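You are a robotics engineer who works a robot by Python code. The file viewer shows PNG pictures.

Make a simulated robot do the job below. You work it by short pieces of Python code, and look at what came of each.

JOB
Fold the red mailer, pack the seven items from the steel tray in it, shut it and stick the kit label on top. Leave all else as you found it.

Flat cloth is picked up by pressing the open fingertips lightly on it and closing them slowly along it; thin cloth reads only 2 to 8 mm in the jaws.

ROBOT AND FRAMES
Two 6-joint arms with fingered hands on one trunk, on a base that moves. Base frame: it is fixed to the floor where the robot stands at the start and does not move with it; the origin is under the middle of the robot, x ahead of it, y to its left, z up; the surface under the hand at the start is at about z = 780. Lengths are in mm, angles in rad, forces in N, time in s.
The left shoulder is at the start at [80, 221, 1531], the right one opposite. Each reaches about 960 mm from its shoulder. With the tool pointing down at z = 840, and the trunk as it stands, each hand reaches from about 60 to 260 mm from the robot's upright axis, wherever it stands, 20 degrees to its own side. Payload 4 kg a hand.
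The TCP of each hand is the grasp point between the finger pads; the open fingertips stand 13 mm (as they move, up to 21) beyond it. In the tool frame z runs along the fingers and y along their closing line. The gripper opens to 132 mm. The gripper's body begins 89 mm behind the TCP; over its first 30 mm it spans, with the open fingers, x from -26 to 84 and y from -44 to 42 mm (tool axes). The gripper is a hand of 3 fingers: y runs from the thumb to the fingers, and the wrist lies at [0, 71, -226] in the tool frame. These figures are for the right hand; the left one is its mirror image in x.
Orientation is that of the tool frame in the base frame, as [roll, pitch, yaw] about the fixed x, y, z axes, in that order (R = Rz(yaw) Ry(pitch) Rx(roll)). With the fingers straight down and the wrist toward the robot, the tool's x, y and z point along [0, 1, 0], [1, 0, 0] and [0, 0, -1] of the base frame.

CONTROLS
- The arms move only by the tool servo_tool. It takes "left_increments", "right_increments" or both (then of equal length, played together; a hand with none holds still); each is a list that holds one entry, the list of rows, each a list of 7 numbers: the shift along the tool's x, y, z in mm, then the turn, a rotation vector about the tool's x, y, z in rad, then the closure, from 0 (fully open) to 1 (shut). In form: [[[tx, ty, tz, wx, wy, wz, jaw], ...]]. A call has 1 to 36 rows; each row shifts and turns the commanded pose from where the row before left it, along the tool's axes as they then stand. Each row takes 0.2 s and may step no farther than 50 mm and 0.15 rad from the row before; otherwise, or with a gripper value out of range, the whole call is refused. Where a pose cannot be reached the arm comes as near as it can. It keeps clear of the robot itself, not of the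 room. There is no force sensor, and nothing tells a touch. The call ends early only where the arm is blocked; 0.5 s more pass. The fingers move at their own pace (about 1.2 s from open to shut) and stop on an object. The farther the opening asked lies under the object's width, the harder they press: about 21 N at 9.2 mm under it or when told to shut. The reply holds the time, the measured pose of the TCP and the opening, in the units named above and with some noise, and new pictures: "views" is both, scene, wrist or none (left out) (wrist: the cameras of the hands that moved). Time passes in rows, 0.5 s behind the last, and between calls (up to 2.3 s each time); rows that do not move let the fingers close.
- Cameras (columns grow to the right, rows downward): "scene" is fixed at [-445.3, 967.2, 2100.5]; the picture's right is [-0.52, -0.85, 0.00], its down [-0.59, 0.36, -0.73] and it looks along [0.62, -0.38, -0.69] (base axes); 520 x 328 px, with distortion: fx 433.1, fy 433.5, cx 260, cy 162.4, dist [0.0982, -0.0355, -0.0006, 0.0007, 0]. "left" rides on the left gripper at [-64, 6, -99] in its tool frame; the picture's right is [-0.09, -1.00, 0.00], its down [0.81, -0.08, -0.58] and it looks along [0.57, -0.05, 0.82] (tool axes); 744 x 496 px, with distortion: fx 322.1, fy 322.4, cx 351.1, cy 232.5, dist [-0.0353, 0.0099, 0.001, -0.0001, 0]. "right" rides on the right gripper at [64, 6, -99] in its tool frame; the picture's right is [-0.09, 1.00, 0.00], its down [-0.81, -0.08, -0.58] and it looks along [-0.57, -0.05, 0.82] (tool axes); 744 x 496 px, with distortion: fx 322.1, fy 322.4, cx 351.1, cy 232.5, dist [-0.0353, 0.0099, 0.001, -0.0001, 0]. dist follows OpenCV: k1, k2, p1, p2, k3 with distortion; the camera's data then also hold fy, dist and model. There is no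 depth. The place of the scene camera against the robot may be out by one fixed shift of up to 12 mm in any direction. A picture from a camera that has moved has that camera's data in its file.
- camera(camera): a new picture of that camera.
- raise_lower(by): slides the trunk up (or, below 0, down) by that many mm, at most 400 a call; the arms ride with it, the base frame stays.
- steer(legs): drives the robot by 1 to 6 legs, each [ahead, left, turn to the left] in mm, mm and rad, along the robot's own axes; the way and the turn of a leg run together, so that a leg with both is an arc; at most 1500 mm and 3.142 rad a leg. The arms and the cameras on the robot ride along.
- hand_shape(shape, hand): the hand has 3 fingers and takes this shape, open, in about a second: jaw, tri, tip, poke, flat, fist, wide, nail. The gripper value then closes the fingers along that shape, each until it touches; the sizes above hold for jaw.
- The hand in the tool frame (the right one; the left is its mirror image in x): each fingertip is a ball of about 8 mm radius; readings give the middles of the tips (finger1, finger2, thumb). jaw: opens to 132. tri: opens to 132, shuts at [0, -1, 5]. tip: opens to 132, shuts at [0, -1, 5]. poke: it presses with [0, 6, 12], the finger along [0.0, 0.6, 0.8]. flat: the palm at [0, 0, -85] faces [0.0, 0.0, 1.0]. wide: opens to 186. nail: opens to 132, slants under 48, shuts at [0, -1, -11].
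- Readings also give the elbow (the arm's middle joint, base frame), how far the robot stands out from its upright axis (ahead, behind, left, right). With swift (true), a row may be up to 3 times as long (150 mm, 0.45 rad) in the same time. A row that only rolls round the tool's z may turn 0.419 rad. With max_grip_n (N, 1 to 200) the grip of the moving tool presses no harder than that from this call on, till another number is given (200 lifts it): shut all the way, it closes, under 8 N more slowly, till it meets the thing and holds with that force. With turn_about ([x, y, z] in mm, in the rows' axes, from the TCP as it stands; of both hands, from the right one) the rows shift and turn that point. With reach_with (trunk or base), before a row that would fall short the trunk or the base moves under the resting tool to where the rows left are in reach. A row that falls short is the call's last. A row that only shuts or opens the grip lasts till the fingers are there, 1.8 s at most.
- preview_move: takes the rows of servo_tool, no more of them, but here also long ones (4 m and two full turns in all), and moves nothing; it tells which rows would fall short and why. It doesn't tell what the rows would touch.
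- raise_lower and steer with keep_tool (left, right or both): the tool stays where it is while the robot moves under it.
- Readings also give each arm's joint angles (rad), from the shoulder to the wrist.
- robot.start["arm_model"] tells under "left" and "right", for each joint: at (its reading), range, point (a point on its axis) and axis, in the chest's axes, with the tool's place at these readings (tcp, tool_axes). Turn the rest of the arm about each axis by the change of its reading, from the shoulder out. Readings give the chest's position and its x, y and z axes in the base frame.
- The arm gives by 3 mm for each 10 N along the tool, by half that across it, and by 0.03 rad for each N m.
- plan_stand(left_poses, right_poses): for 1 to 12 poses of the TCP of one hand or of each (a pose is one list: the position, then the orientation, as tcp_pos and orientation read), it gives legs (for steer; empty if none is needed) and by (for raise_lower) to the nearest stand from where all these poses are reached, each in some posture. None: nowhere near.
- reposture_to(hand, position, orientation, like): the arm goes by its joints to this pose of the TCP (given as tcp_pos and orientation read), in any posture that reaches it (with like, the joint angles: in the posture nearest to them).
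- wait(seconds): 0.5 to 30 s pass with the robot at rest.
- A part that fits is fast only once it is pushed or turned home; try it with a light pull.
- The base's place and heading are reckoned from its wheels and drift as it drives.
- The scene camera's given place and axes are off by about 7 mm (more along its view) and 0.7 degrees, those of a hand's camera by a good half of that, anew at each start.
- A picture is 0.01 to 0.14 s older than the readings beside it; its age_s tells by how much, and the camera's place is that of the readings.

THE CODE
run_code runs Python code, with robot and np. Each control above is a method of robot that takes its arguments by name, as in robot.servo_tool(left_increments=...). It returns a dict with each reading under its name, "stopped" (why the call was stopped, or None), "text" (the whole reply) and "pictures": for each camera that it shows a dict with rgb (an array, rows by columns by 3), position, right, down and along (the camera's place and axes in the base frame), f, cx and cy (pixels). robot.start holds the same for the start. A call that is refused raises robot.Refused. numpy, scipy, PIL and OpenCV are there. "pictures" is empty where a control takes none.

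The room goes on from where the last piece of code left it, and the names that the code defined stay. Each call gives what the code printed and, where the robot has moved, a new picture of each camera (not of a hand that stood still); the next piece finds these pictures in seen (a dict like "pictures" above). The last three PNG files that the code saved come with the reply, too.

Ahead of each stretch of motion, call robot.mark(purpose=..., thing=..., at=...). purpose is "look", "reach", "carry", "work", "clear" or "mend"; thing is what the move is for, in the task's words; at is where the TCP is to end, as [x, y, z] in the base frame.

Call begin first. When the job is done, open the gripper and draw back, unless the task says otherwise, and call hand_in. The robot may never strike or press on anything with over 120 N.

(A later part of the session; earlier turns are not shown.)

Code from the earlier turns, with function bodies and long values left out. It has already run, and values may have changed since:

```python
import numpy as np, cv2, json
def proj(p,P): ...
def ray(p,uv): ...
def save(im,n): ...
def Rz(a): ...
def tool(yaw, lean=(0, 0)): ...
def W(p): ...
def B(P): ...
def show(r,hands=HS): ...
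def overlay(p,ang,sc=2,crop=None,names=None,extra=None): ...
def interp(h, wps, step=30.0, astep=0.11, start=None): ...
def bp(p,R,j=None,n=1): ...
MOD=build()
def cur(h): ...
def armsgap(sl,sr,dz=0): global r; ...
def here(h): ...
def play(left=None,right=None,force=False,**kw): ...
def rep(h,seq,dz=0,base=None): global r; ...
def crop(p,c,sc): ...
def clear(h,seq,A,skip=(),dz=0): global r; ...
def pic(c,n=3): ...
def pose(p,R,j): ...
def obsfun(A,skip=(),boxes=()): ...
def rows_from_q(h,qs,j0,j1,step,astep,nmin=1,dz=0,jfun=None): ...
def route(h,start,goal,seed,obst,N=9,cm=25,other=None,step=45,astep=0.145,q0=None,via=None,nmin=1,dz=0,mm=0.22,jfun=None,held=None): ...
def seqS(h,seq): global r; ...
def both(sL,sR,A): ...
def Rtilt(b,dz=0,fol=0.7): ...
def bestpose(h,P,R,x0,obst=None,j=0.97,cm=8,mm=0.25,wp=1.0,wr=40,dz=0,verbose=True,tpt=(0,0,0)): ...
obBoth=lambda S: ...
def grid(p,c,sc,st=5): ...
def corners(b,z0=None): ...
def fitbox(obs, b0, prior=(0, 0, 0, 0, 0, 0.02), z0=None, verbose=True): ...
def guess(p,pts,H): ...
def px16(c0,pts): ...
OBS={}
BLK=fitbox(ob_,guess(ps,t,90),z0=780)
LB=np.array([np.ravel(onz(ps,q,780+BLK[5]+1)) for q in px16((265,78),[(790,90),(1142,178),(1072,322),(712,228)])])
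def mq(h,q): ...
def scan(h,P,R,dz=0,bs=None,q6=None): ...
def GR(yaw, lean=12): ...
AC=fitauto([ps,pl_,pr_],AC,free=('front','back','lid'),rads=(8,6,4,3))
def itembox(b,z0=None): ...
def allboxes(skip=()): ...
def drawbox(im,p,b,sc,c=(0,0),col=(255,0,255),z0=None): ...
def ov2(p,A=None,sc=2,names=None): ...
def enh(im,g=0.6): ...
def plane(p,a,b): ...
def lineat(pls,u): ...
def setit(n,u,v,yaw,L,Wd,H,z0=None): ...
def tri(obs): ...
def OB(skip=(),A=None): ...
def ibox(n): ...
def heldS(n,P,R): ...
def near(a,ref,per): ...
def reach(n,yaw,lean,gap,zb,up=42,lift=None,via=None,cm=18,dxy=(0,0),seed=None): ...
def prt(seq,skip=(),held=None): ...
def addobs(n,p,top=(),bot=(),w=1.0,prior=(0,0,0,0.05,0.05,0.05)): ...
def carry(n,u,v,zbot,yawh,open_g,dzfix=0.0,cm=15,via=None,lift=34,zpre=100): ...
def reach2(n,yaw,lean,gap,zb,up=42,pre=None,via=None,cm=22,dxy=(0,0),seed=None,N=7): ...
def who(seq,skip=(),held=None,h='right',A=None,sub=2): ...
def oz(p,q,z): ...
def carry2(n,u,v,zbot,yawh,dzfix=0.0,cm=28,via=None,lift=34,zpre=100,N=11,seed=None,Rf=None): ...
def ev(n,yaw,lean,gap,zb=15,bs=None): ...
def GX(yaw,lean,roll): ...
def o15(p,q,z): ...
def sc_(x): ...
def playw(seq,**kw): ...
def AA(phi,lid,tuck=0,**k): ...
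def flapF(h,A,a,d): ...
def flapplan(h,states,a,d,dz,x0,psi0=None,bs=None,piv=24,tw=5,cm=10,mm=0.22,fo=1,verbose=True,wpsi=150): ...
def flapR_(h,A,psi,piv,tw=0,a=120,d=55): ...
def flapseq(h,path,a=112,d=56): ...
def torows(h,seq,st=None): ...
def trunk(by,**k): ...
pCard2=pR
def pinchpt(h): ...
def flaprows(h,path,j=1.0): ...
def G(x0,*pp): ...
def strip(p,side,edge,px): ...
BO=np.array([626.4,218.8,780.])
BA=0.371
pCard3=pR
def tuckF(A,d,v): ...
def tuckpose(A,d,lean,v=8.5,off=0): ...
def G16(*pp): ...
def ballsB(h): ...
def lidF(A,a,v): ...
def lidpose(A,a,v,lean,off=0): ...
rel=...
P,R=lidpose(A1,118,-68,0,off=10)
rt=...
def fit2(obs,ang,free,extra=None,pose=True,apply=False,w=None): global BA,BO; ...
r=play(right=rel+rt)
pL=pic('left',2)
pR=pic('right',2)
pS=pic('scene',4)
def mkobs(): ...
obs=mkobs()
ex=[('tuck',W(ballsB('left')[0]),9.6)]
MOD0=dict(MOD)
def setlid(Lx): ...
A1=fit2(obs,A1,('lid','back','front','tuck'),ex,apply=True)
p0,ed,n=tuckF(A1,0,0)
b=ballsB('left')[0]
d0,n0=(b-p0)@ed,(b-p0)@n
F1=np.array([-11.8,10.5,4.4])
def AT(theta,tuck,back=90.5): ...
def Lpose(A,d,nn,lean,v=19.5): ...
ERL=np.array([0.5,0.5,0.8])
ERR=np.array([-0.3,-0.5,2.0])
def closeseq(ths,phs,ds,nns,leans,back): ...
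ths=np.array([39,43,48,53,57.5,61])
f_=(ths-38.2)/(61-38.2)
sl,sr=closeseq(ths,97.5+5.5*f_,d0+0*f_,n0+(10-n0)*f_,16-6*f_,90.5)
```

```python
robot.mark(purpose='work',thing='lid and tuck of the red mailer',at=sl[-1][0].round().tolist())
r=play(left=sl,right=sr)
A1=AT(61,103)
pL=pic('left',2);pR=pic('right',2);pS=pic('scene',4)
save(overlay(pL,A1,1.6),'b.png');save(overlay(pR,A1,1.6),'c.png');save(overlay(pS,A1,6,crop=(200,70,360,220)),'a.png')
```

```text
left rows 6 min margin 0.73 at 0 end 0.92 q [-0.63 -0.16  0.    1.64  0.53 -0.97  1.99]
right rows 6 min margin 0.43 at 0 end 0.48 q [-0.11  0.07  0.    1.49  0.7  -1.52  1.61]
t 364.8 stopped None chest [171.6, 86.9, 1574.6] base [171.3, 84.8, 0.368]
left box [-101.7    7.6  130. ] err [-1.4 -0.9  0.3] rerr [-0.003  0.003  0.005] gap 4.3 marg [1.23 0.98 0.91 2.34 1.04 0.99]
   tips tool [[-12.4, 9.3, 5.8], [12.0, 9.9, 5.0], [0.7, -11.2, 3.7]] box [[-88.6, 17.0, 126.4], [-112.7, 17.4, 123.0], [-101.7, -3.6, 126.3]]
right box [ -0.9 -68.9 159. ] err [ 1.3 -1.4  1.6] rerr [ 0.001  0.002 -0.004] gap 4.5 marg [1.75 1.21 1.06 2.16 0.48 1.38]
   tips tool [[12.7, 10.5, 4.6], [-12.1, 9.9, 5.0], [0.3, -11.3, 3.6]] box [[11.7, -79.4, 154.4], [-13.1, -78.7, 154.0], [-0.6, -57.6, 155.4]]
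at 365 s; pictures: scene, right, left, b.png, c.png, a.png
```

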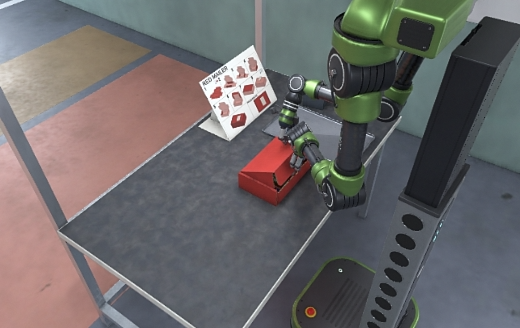

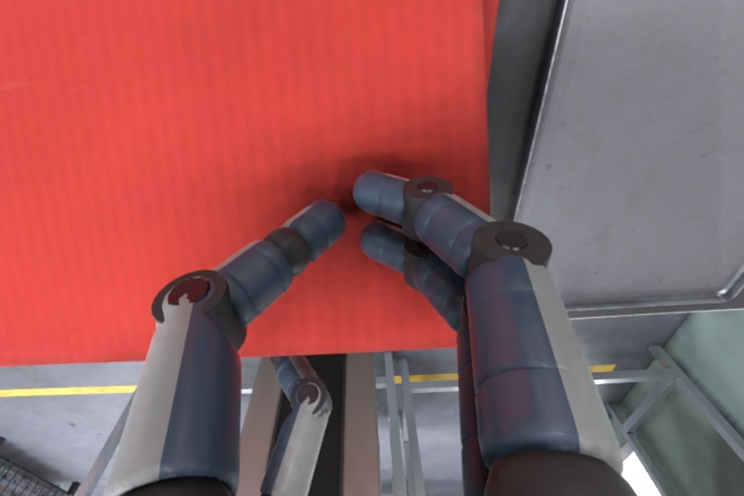

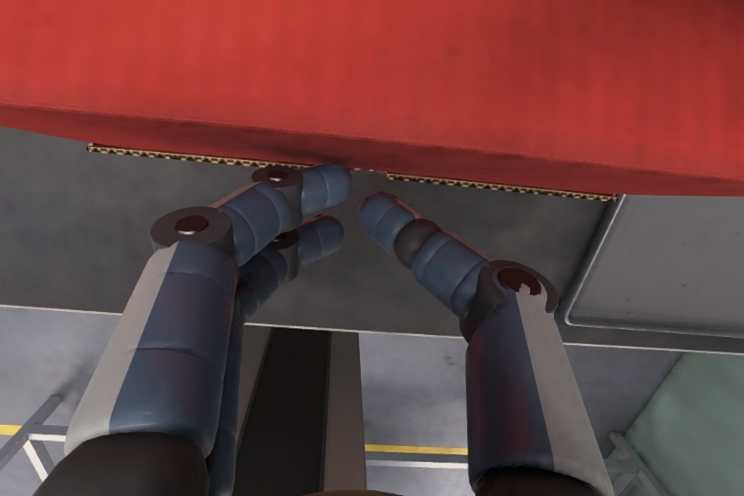

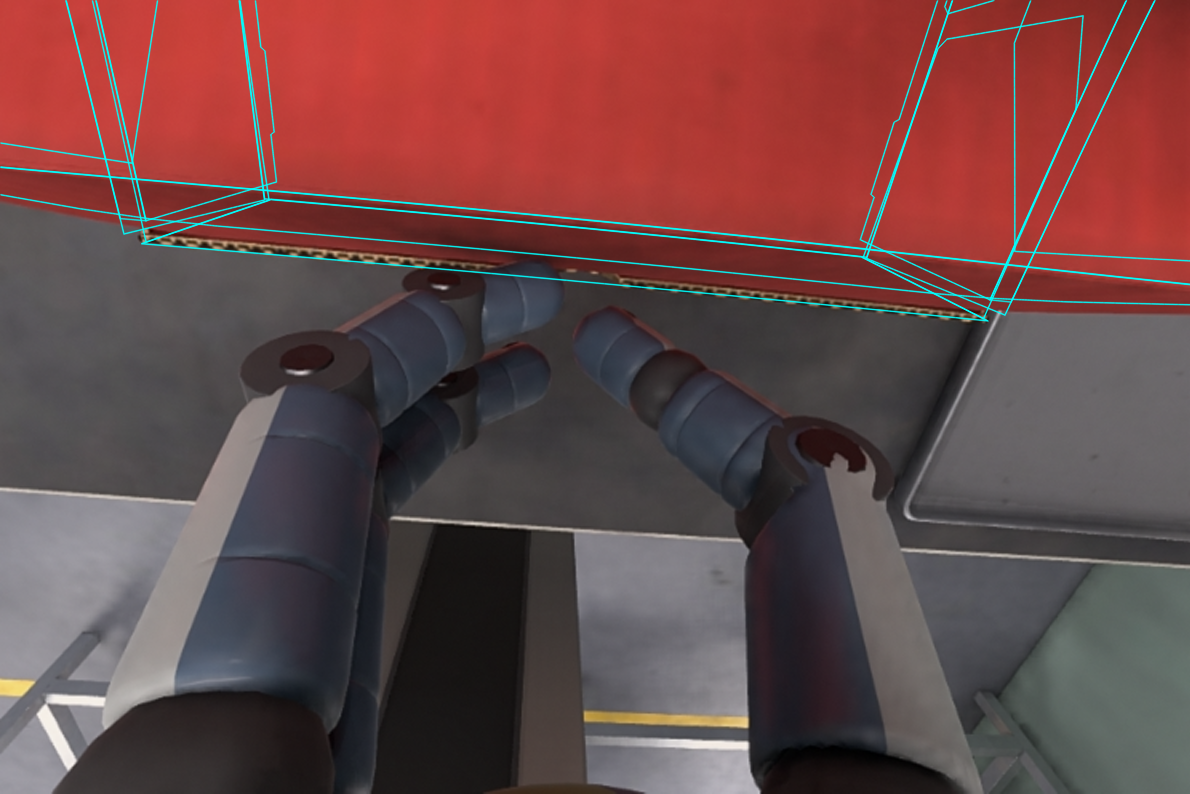

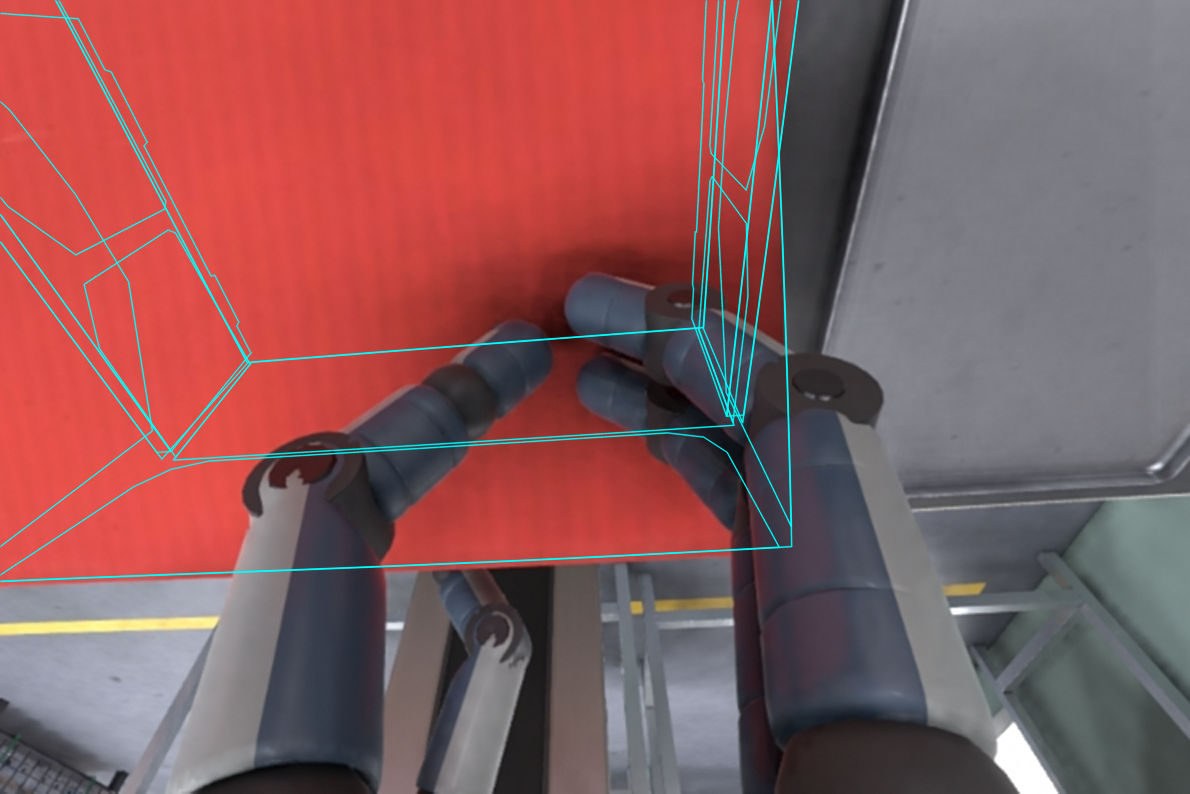

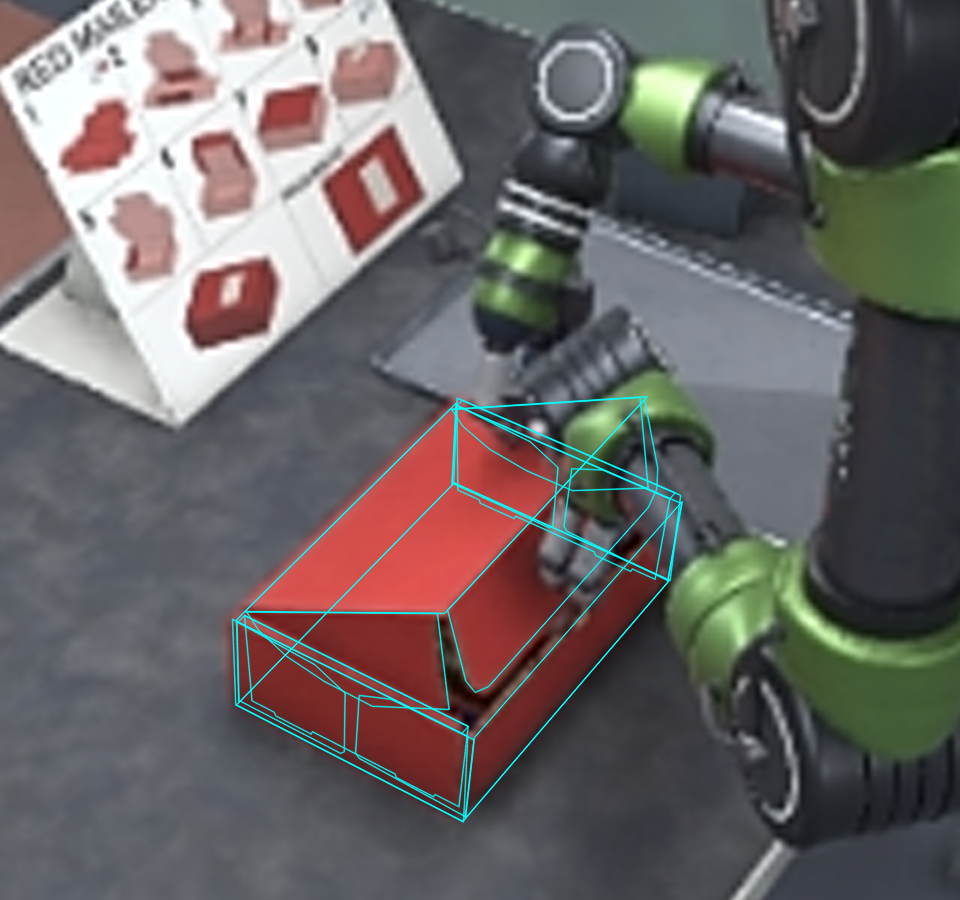

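```python
save(grid(pL,(60,110,260,200),7,10),'b.png');save(grid(pL,(460,150,660,240),7,10),'c.png');print(B(pL['position']).round())
```

```text
[-55.  14. 241.]
at 365 s; pictures: b.png, c.png
```

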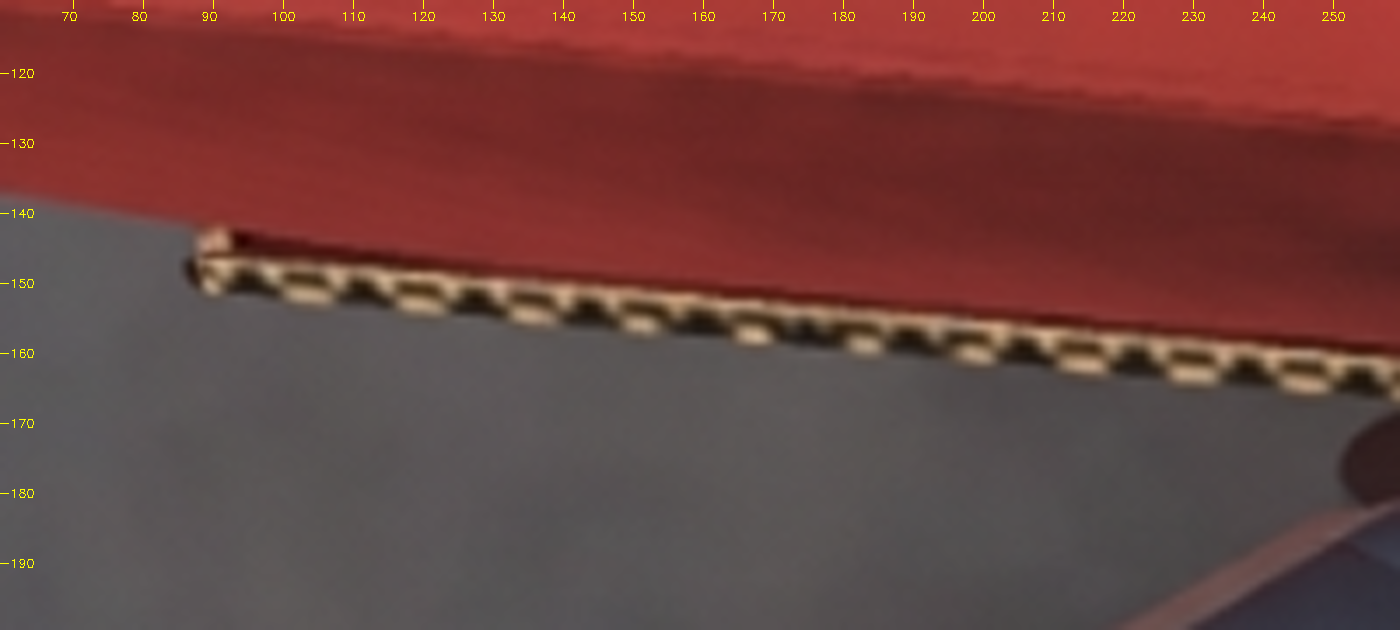

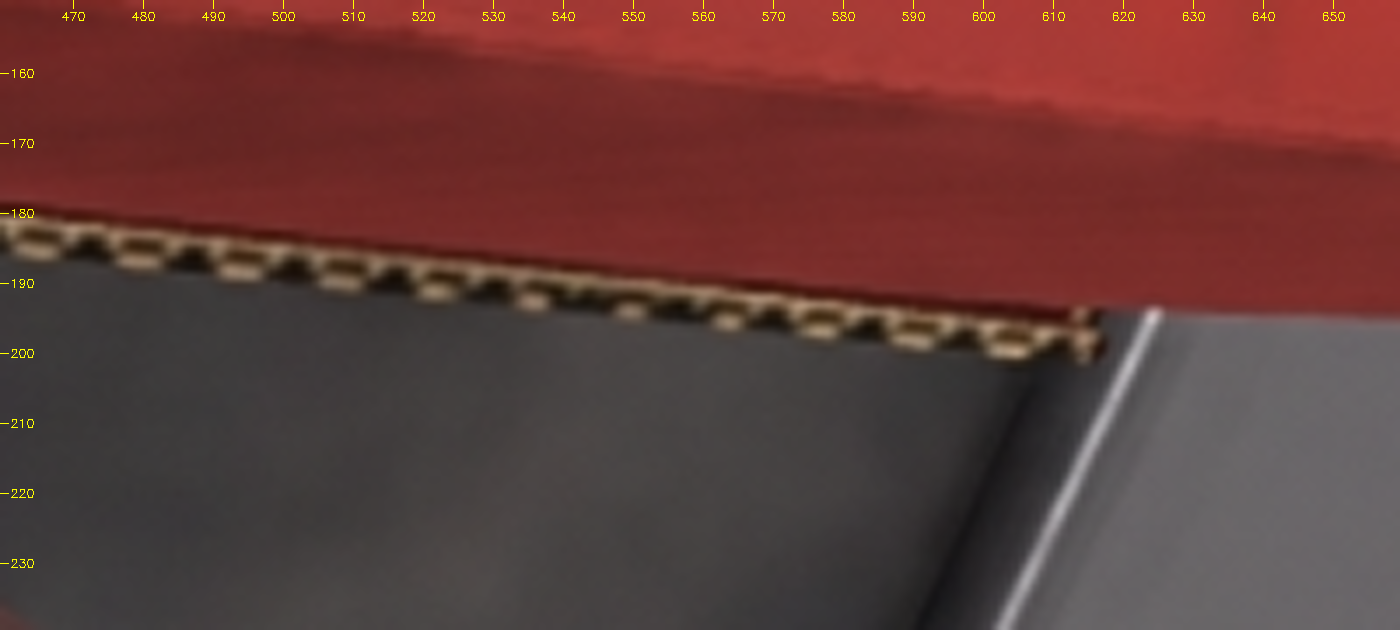

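```python
ERL=np.array([-1.2,-0.5,0.3]);ERR=np.array([1.0,-1.2,1.6])
ths=np.array([61.3,62.5,65,67.5,69.5,70.5])
sl,sr=closeseq(ths,[106,107.5,107.5,107,106,105],[46,46,45,44,42,41],[10]*6,[9.5,9,8,7,7,7],90.5)
print(armsgap(sl,sr).round())
r=play(left=sl,right=sr)
A1=AT(70.5,105)
pL=pic('left',2);pR=pic('right',2);pS=pic('scene',4)
save(overlay(pL,A1,1.6),'b.png');save(crop(pS,(225,115,335,215),9),'c.png');save(overlay(pS,A1,9,crop=(225,115,335,215)),'a.png')
```

```text
61.3 106 tip [-83.   0.  93.] L [-97.   9. 128.] R [ -4. -67. 157.]
62.5 107.5 tip [-81.   0.  89.] L [-96.  10. 124.] R [ -5. -67. 155.]
65.0 107.5 tip [-81.   0.  81.] L [-98.  10. 118.] R [ -9. -67. 150.]
67.5 107 tip [-81.   0.  74.] L [-99.   9. 111.] R [-11. -67. 146.]
69.5 106 tip [-82.   0.  68.] L [-101.   10.  107.] R [-14. -67. 142.]
70.5 105 tip [-84.   0.  65.] L [-102.    9.  105.] R [-15. -67. 140.]
[35. 34. 31. 29. 28. 28.]
left rows 6 min margin 0.93 at 0 end 1.02 q [-0.61 -0.13  0.    1.54  0.59 -0.96  1.95]
right rows 6 min margin 0.48 at 0 end 0.52 q [-0.12  0.04  0.    1.47  0.7  -1.49  1.59]
t 366.7 stopped None chest [172.0, 86.7, 1574.6] base [171.4, 84.9, 0.368]
left box [-102.3    8.8  104.4] err [-0.6 -0.7 -0.7] rerr [-0.004  0.002  0.003] gap 4.5 marg [1.25 1.02 1.01 2.28 1.06 1.04]
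   tips tool [[-12.3, 12.0, 5.7], [12.0, 9.9, 5.0], [0.7, -11.2, 3.7]] box [[-89.4, 20.9, 100.2], [-113.6, 18.7, 98.0], [-102.5, -2.4, 100.7]]
right box [-13.9 -65.5 143. ] err [0.8 1.3 3.3] rerr [-0.     0.002 -0.004] gap 4.8 marg [1.75 1.19 1.07 2.16 0.52 1.4 ]
   tips tool [[12.7, 10.5, 4.6], [-12.1, 9.9, 5.0], [0.3, -11.3, 3.6]] box [[-1.2, -76.0, 138.4], [-26.0, -75.3, 138.0], [-13.5, -54.2, 139.4]]
at 367 s; pictures: scene, right, left, b.png, c.png, a.png
```

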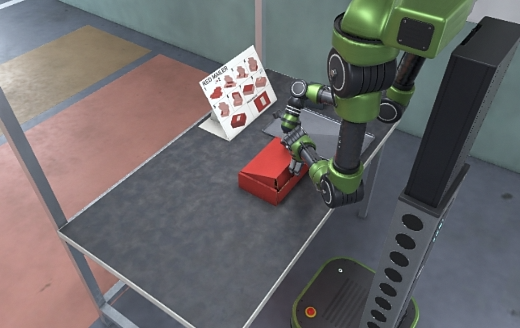

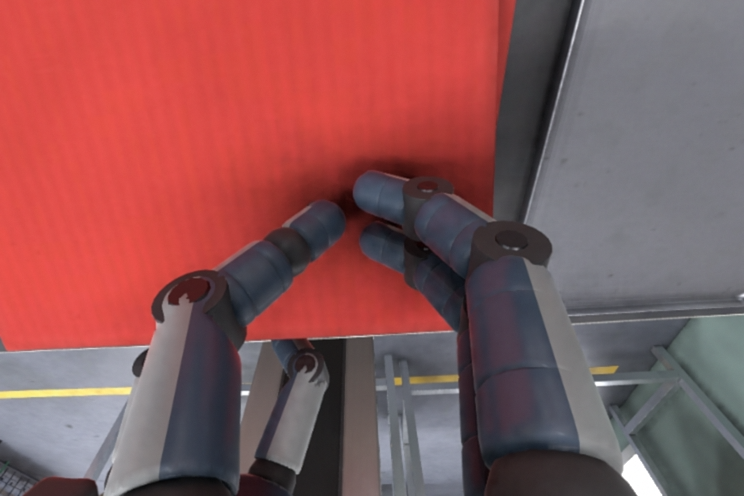

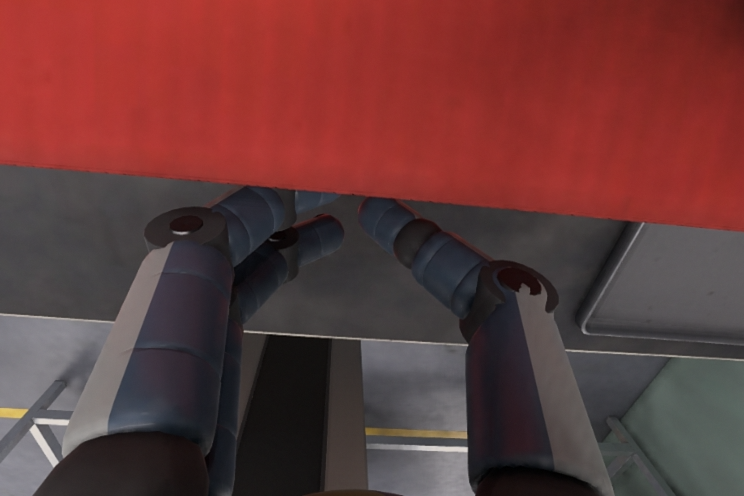

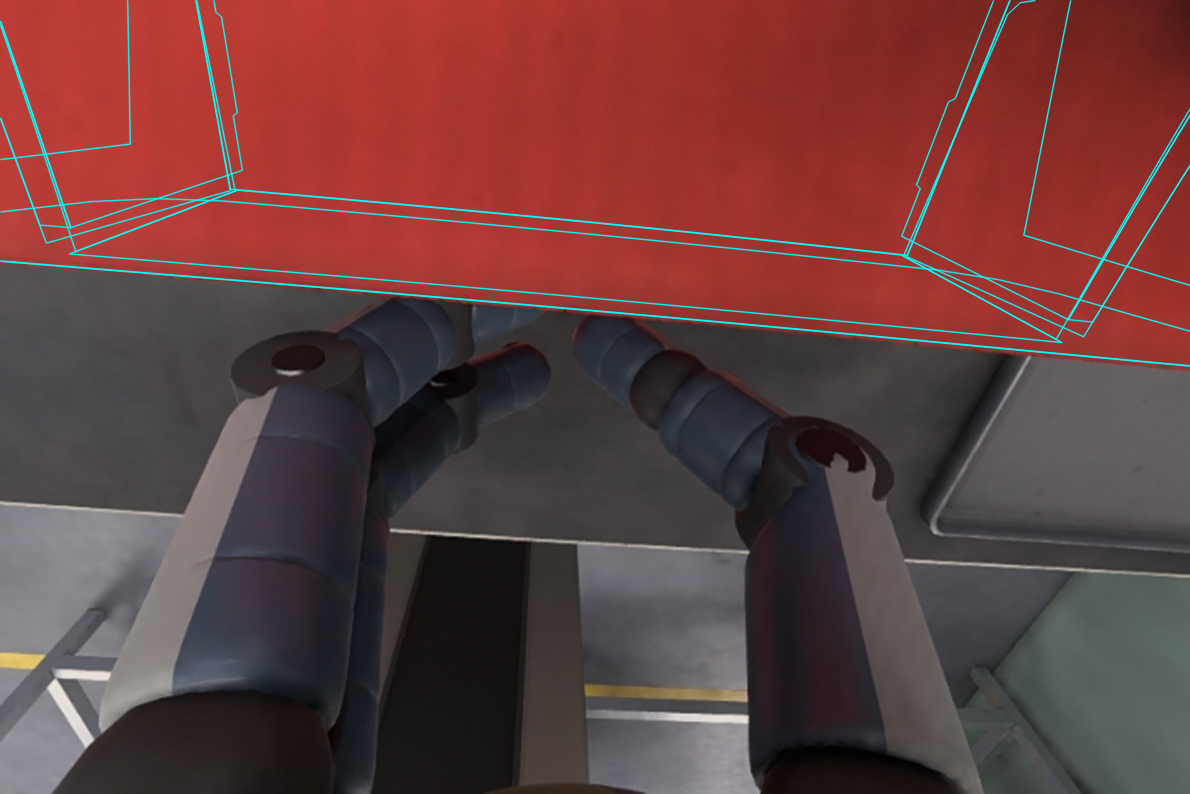

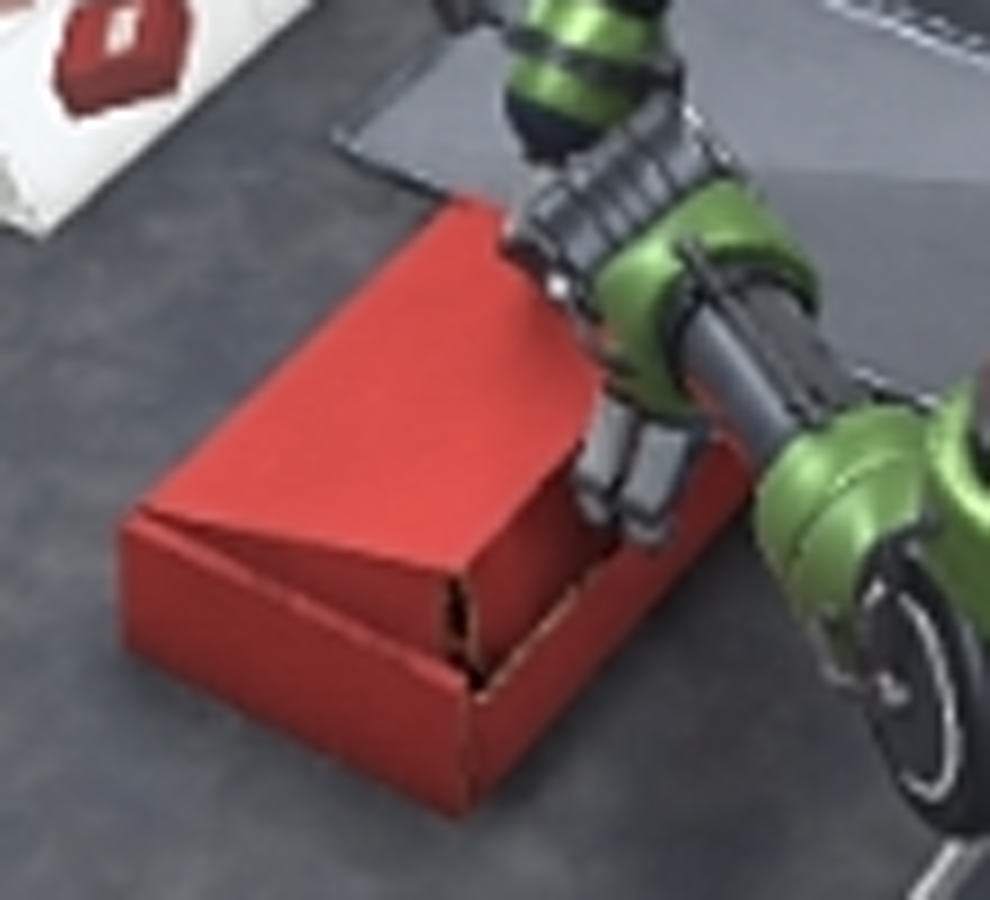

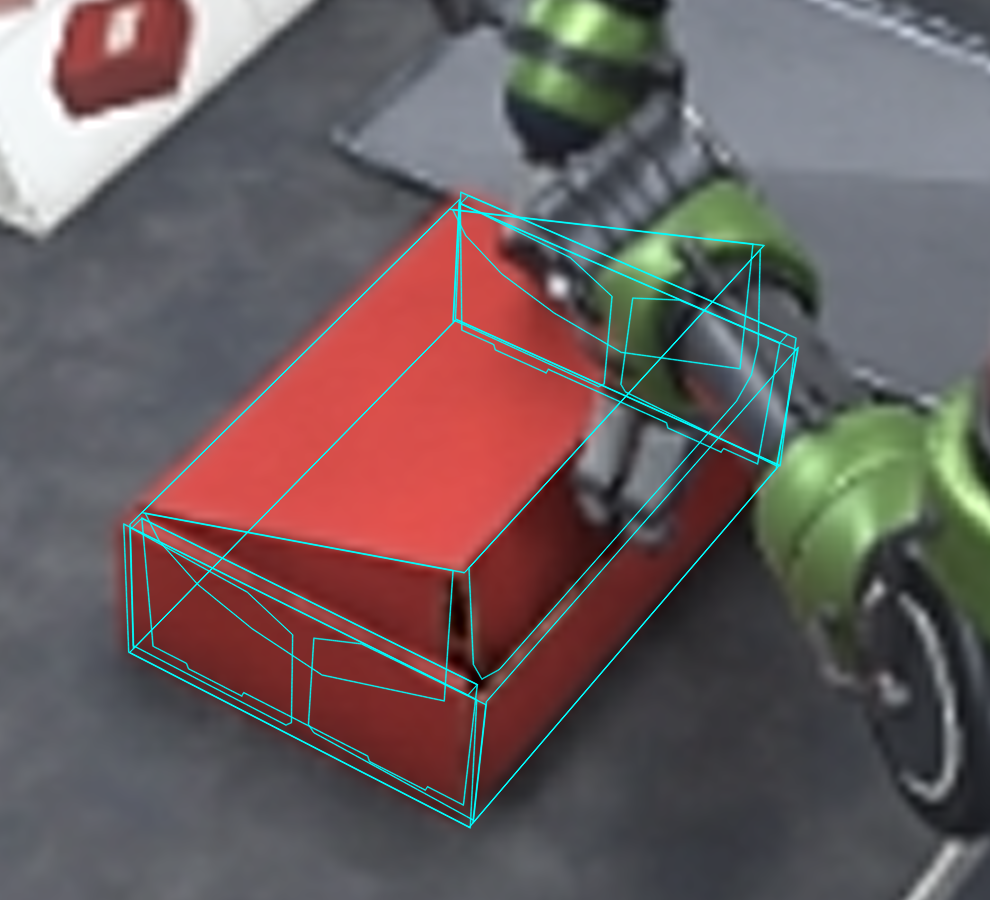

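```python
BO=BO+Rz(BA)@np.array([4.,1,0])
Pc,Rc_=cur('left')[:2];print(Pc)
sl=interp('left',[bp(Pc+[-8,0,2],Rc_,0.97),bp(Pc+[-20,2,10],Rc_,0.97),bp(Pc+[-26,12,42],Rc_,0.97)],step=40)
Acl=AT(75,100)
RLw=tool(90,(8,-8));PLw=np.array([10,135,185.])
Pr=cur('right')[0];sr=here('right')*2
for th in (74,78,82,86,89,91.3):
    P,R=lidpose(AT(th,95),118,-68,0,off=0);sr.append(pose(P-ERR+[2,0,0],R,0.97))
SRs=seqS('right',sr)
sl+=route('left',sl[-1],pose(PLw,RLw,0.97),None,OB(A=Acl),N=6,cm=25,via=[(-85,85,185)],other=lambda x:SRs(1))
who(sl,h='left',A=Acl);print([B(p[0]).round() for p in sr]);print(armsgap(sl,sr).round())
```

```text
[-105.621    8.5    105.122]
left 8 rows; margin 0.59 (row 7, joint 4) body 0.88 (row 2) low 91
(-114,8,107|7 tuck-f100) (-126,10,115|13 tuck-f100) (-132,20,147|24 tuck-f100) (-106,42,164|23 lid-f100) (-77,65,172|24 tuck-f100) (-48,88,176|28 tuck-f200) (-19,111,181|39 lid-f200) (10,135,185|51 flapL-f200)
[array([-19., -68., 140.]), array([-19., -68., 140.]), array([-16., -67., 132.]), array([-19., -67., 123.]), array([-22., -67., 114.]), array([-24., -67., 105.]), array([-24., -67.,  99.]), array([-25., -67.,  94.])]
[ 34.  42.  53.  61.  57.  64.  86. 116.]
at 367 s; pictures: none, as the robot has not moved
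```

```python
robot.mark(purpose='work',thing='lid of the red mailer',at=sr[-1][0].round().tolist())
r=play(left=sl,right=sr)
A1=AT(90,90)
pL=pic('left',2);pR=pic('right',2);pS=pic('scene',4)
save(overlay(pL,A1,1.6),'b.png');save(crop(pS,(225,115,335,215),9),'c.png');save(overlay(pS,A1,9,crop=(225,115,335,215)),'a.png')
```

```text
left rows 8 min margin 0.59 at 7 end 0.59 q [-0.06 -0.03  0.    1.64  0.83 -1.42  1.58]
right rows 8 min margin 0.52 at 0 end 0.63 q [-0.12  0.06  0.    1.32  0.71 -1.38  1.5 ]
t 369.6 stopped None chest [171.8, 88.4, 1574.2] base [171.3, 84.9, 0.368]
left box [ 10.2 134.6 184.8] err [ 0.2 -0.4 -0.2] rerr [0.001 0.001 0.003] gap 5.0 marg [1.81 1.11 0.91 2.04 0.59 1.42]
   tips tool [[-12.0, 10.1, 4.3], [12.0, 9.9, 5.0], [0.7, -11.2, 3.7]] box [[22.8, 144.1, 180.9], [-0.9, 143.6, 176.9], [10.0, 123.0, 182.6]]
right box [-24.4 -66.4  97.9] err [0.5 0.4 3.9] rerr [ 0.001  0.001 -0.004] gap 2.8 marg [1.74 1.2  1.22 2.15 0.62 1.49]
   tips tool [[12.7, 10.5, 4.6], [-11.6, 9.5, 5.7], [0.3, -11.3, 3.6]] box [[-11.7, -77.0, 93.3], [-36.0, -75.9, 92.2], [-24.0, -55.1, 94.3]]
at 370 s; pictures: scene, right, left, b.png, c.png, a.png
```

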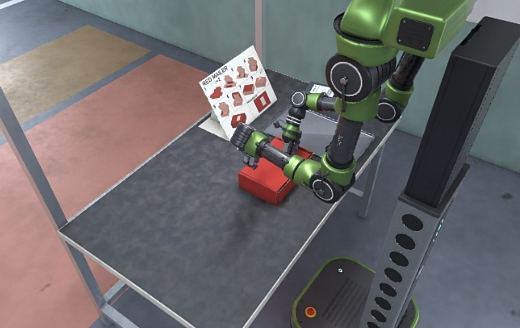

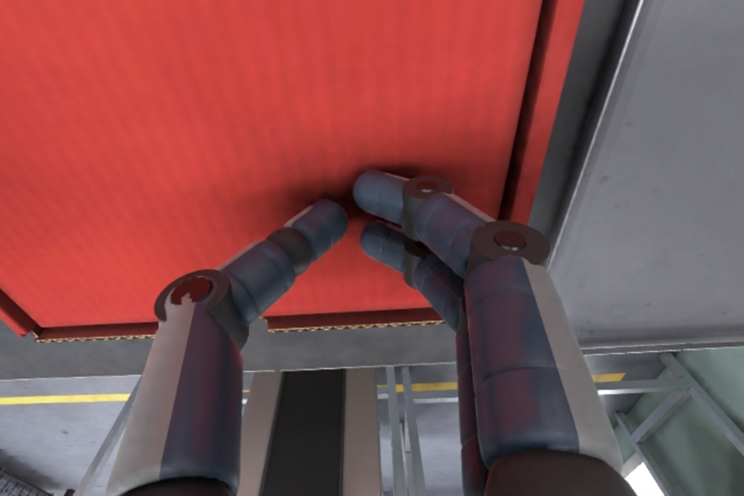

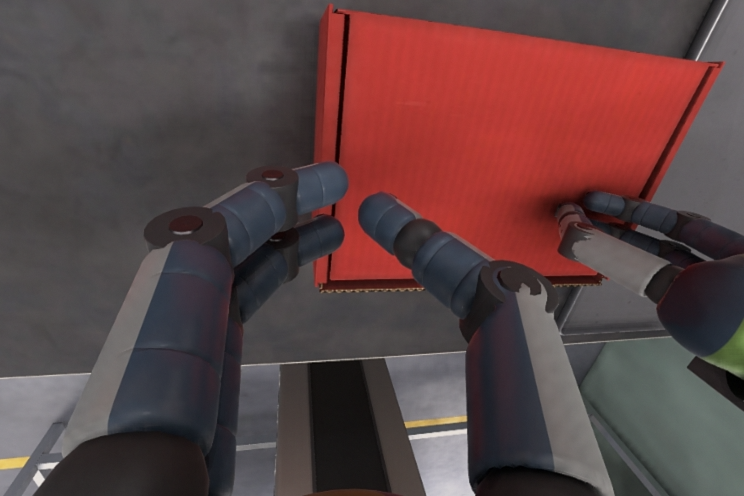

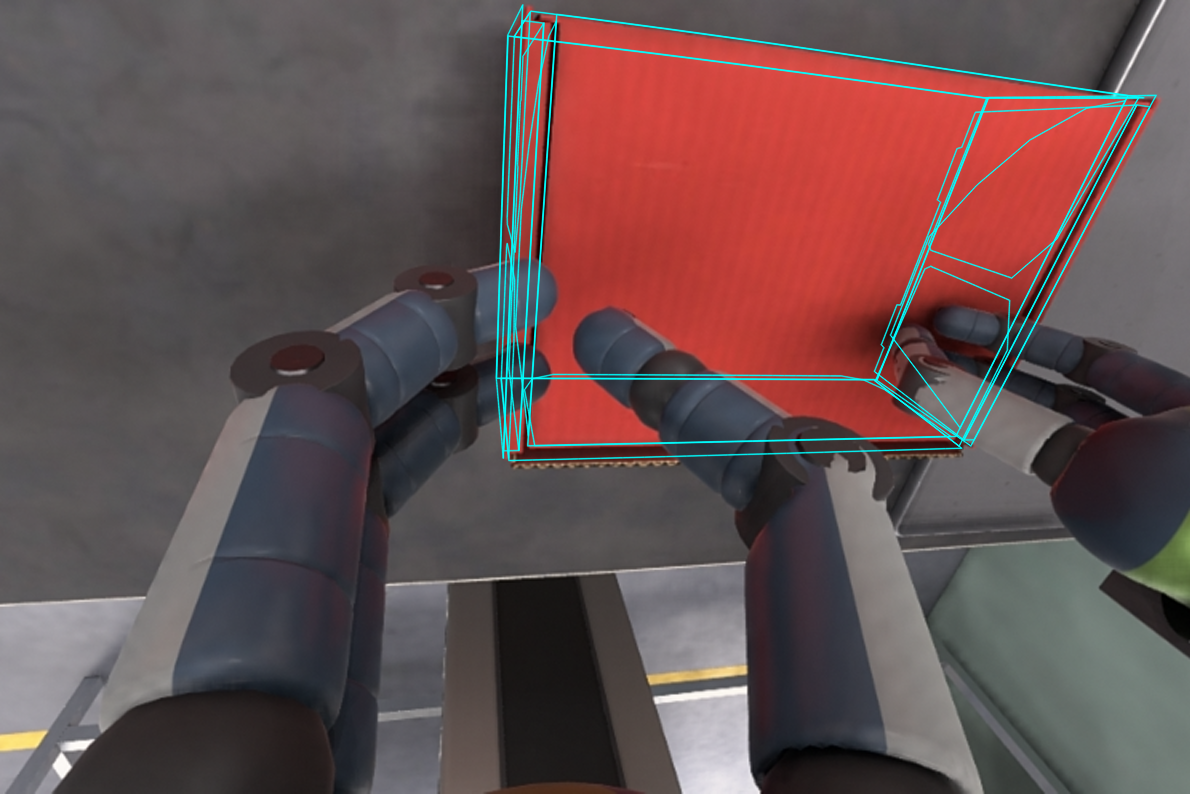

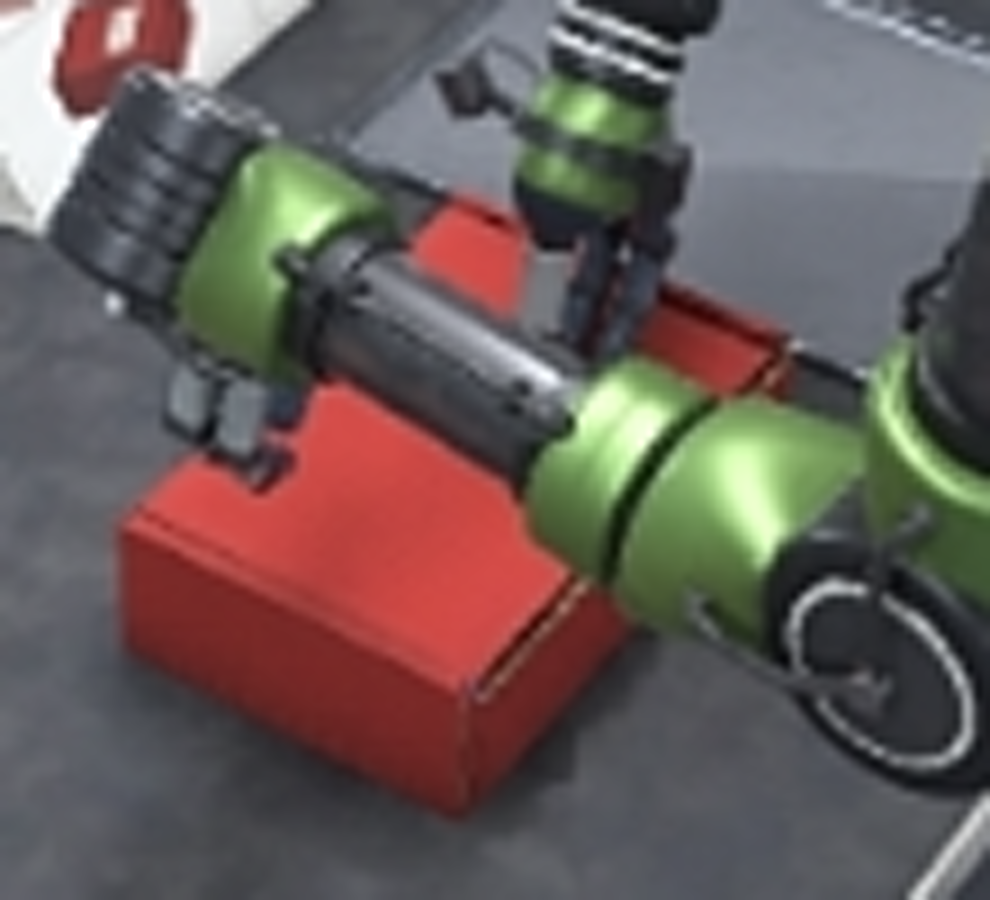

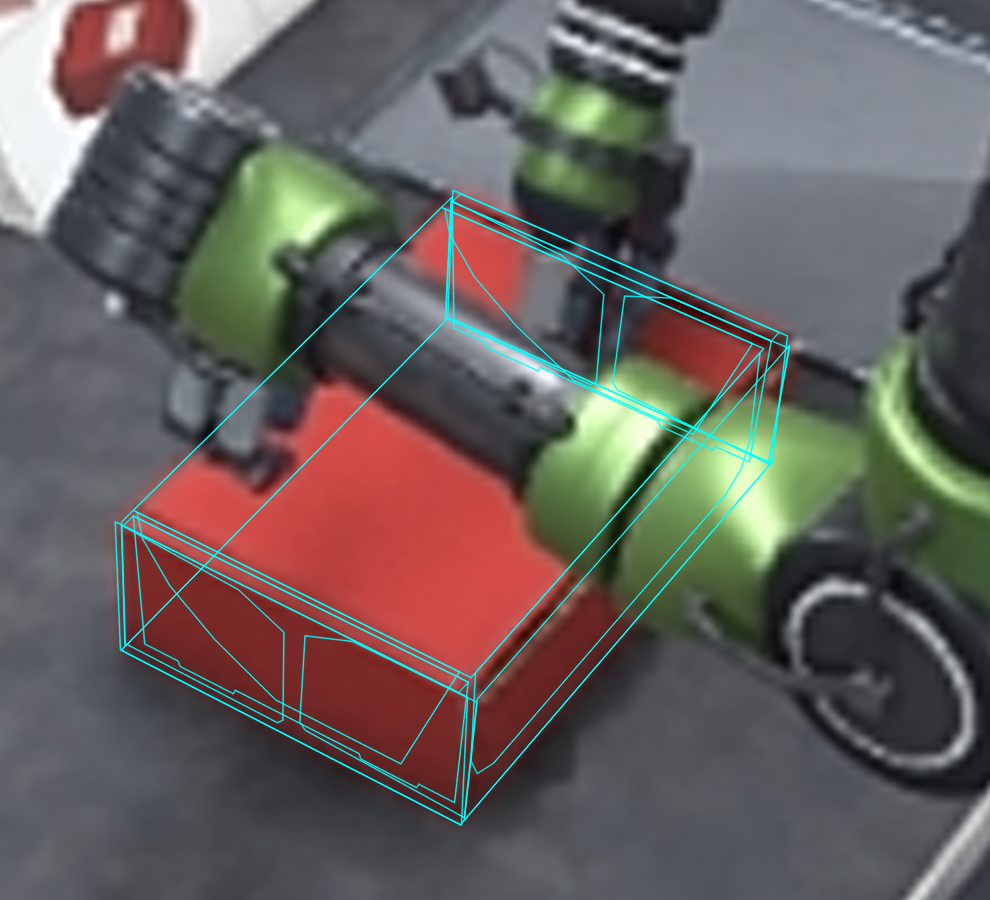

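```python
save(crop(pCard3,(575,25,730,125),9),'a.png')
save(crop(pCard2,(600,165,744,310),7),'b.png')
print([B(p).round() for p in LB],BLK,B([BLK[0],BLK[1],780]).round(),np.degrees(BLK[2]-BA))
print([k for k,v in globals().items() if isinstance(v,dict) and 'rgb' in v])
ps=[]
for n,o in OBS.items():
    for p,_,_,_ in o:
        if not any(p is q for q in ps): ps.append(p)
for i,p in enumerate(ps): print(i,p.get('cam'),B(p['position']).round(),proj(p,np.array(LB)).round().tolist())
```

```text
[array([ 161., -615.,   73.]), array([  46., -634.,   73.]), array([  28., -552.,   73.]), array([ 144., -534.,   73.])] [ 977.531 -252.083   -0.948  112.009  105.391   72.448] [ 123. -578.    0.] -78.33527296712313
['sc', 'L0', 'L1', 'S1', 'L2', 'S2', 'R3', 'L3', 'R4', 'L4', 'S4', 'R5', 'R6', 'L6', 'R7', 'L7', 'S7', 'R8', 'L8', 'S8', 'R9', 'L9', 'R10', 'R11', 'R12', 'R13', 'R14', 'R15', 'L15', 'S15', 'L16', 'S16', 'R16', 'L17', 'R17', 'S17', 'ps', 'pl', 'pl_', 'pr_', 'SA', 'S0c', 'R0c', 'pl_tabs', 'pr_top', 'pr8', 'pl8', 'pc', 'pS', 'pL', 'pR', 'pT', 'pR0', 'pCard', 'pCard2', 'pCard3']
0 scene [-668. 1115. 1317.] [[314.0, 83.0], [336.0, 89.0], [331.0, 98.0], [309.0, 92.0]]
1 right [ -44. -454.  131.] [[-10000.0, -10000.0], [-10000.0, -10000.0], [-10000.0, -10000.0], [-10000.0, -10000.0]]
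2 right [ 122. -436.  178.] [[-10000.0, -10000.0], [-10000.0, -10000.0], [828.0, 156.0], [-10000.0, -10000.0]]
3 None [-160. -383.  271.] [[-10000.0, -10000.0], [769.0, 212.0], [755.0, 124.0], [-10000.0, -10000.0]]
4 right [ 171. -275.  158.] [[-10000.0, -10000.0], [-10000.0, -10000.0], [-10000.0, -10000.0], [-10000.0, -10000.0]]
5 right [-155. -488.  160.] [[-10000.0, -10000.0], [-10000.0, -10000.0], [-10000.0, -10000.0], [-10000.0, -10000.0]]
at 370 s; pictures: a.png, b.png
```

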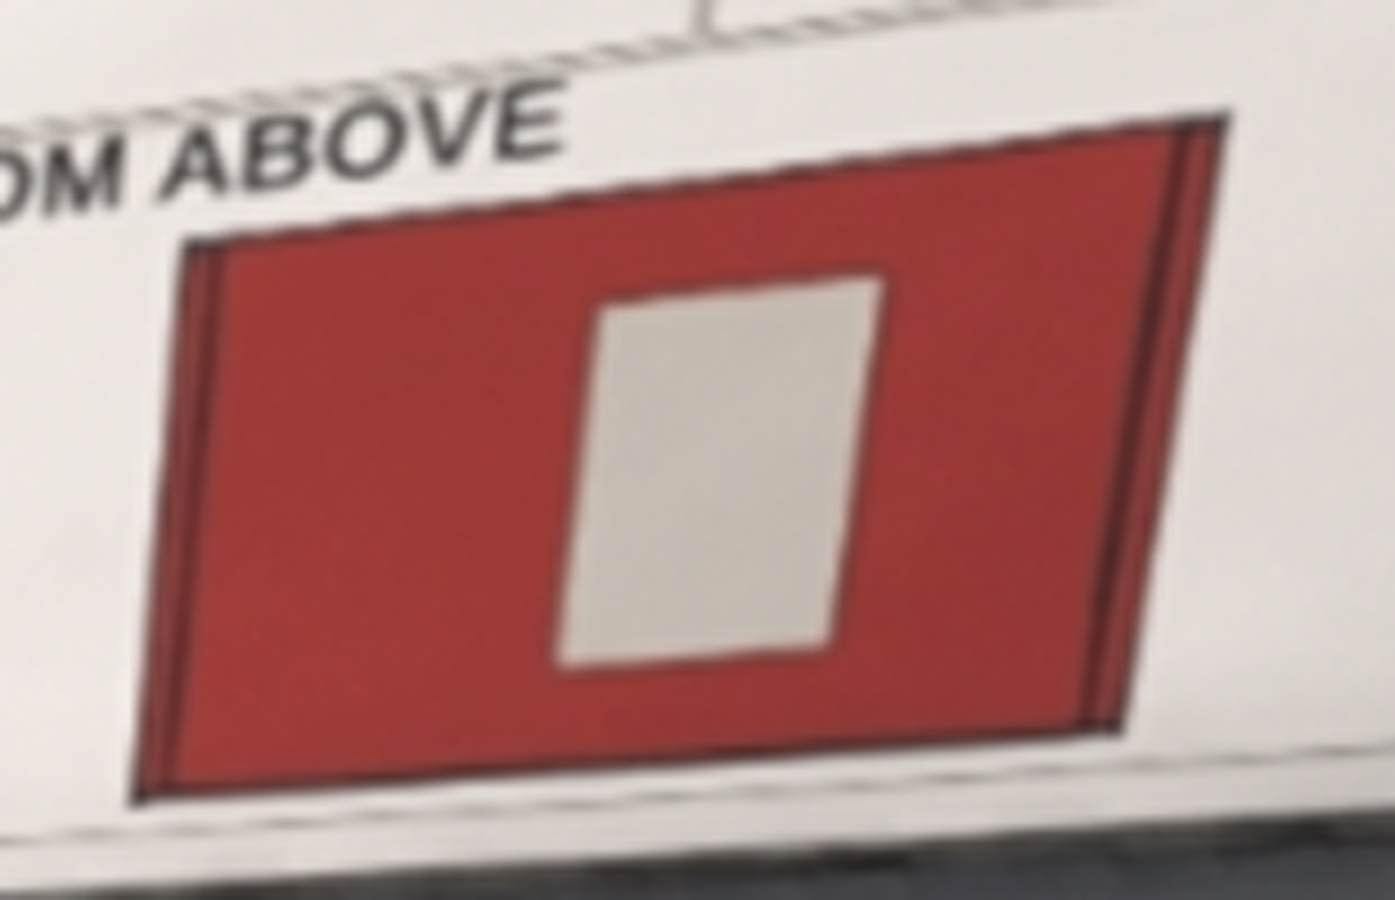

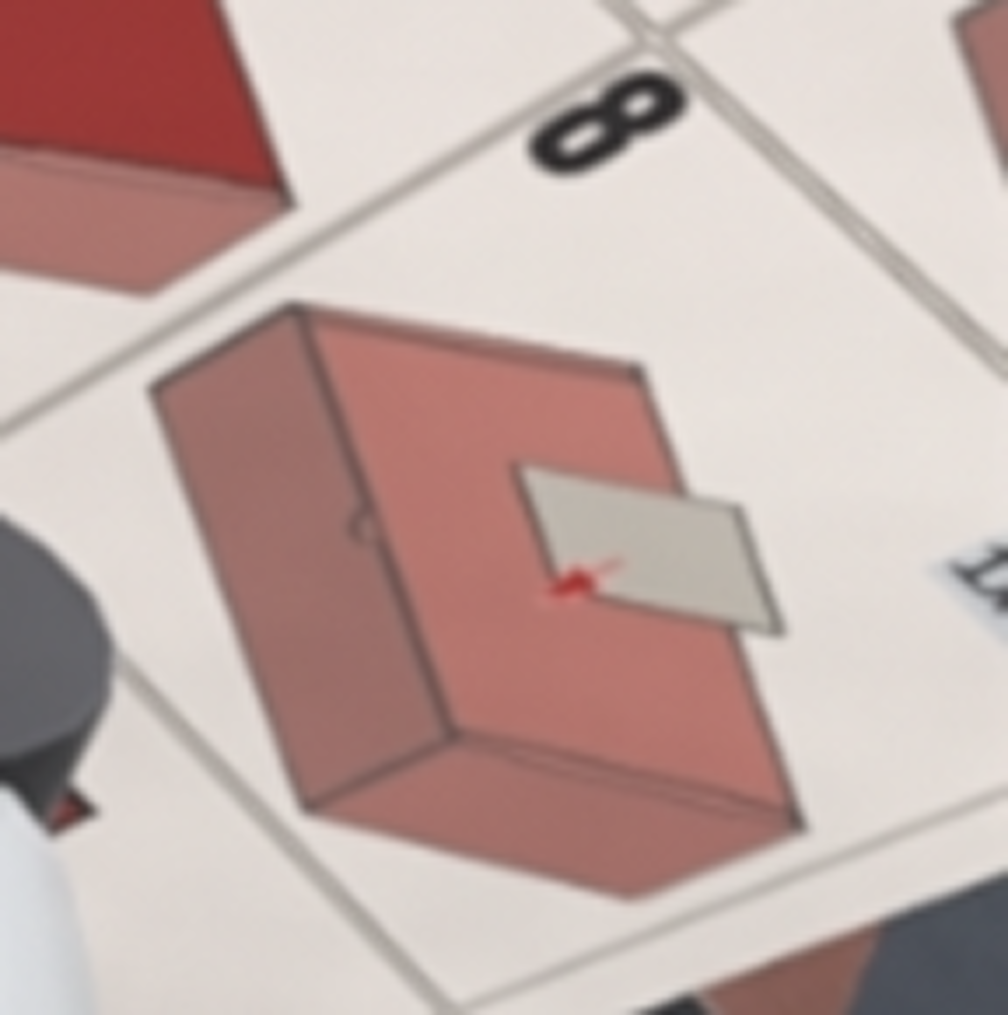

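```python
def und(p,pts):
    d=np.array([np.ravel(ray(p,np.array(q,float))) for q in pts]);return np.c_[d@p['right']/(d@p['along']),d@p['down']/(d@p['along'])]
c9=lambda X,Y:(575+(X+0.5)/9-0.5,25+(Y+0.5)/9-0.5)
box=und(pCard3,[c9(186,241),c9(1227,116),c9(1122,729),c9(135,802)]);lab=und(pCard3,[c9(598,305),c9(884,272),c9(832,648),c9(555,672)])
Hm=cv2.getPerspectiveTransform(box.astype('f4'),np.array([[94,140.5],[94,-140.5],[-94,-140.5],[-94,140.5]],'f4'))
q=cv2.perspectiveTransform(lab[None].astype('f4'),Hm)[0];print(q.round(1),q.mean(0))
pS=pic('scene',6);save(grid(pS,(295,70,350,120),18,5),'a.png')
```

```text
[[ 58.3  19.5]
 [ 58.8 -57.9]
 [-60.1 -58.4]
 [-60.5  19.1]] [ -0.881 -19.454]
at 370 s; pictures: a.png
```

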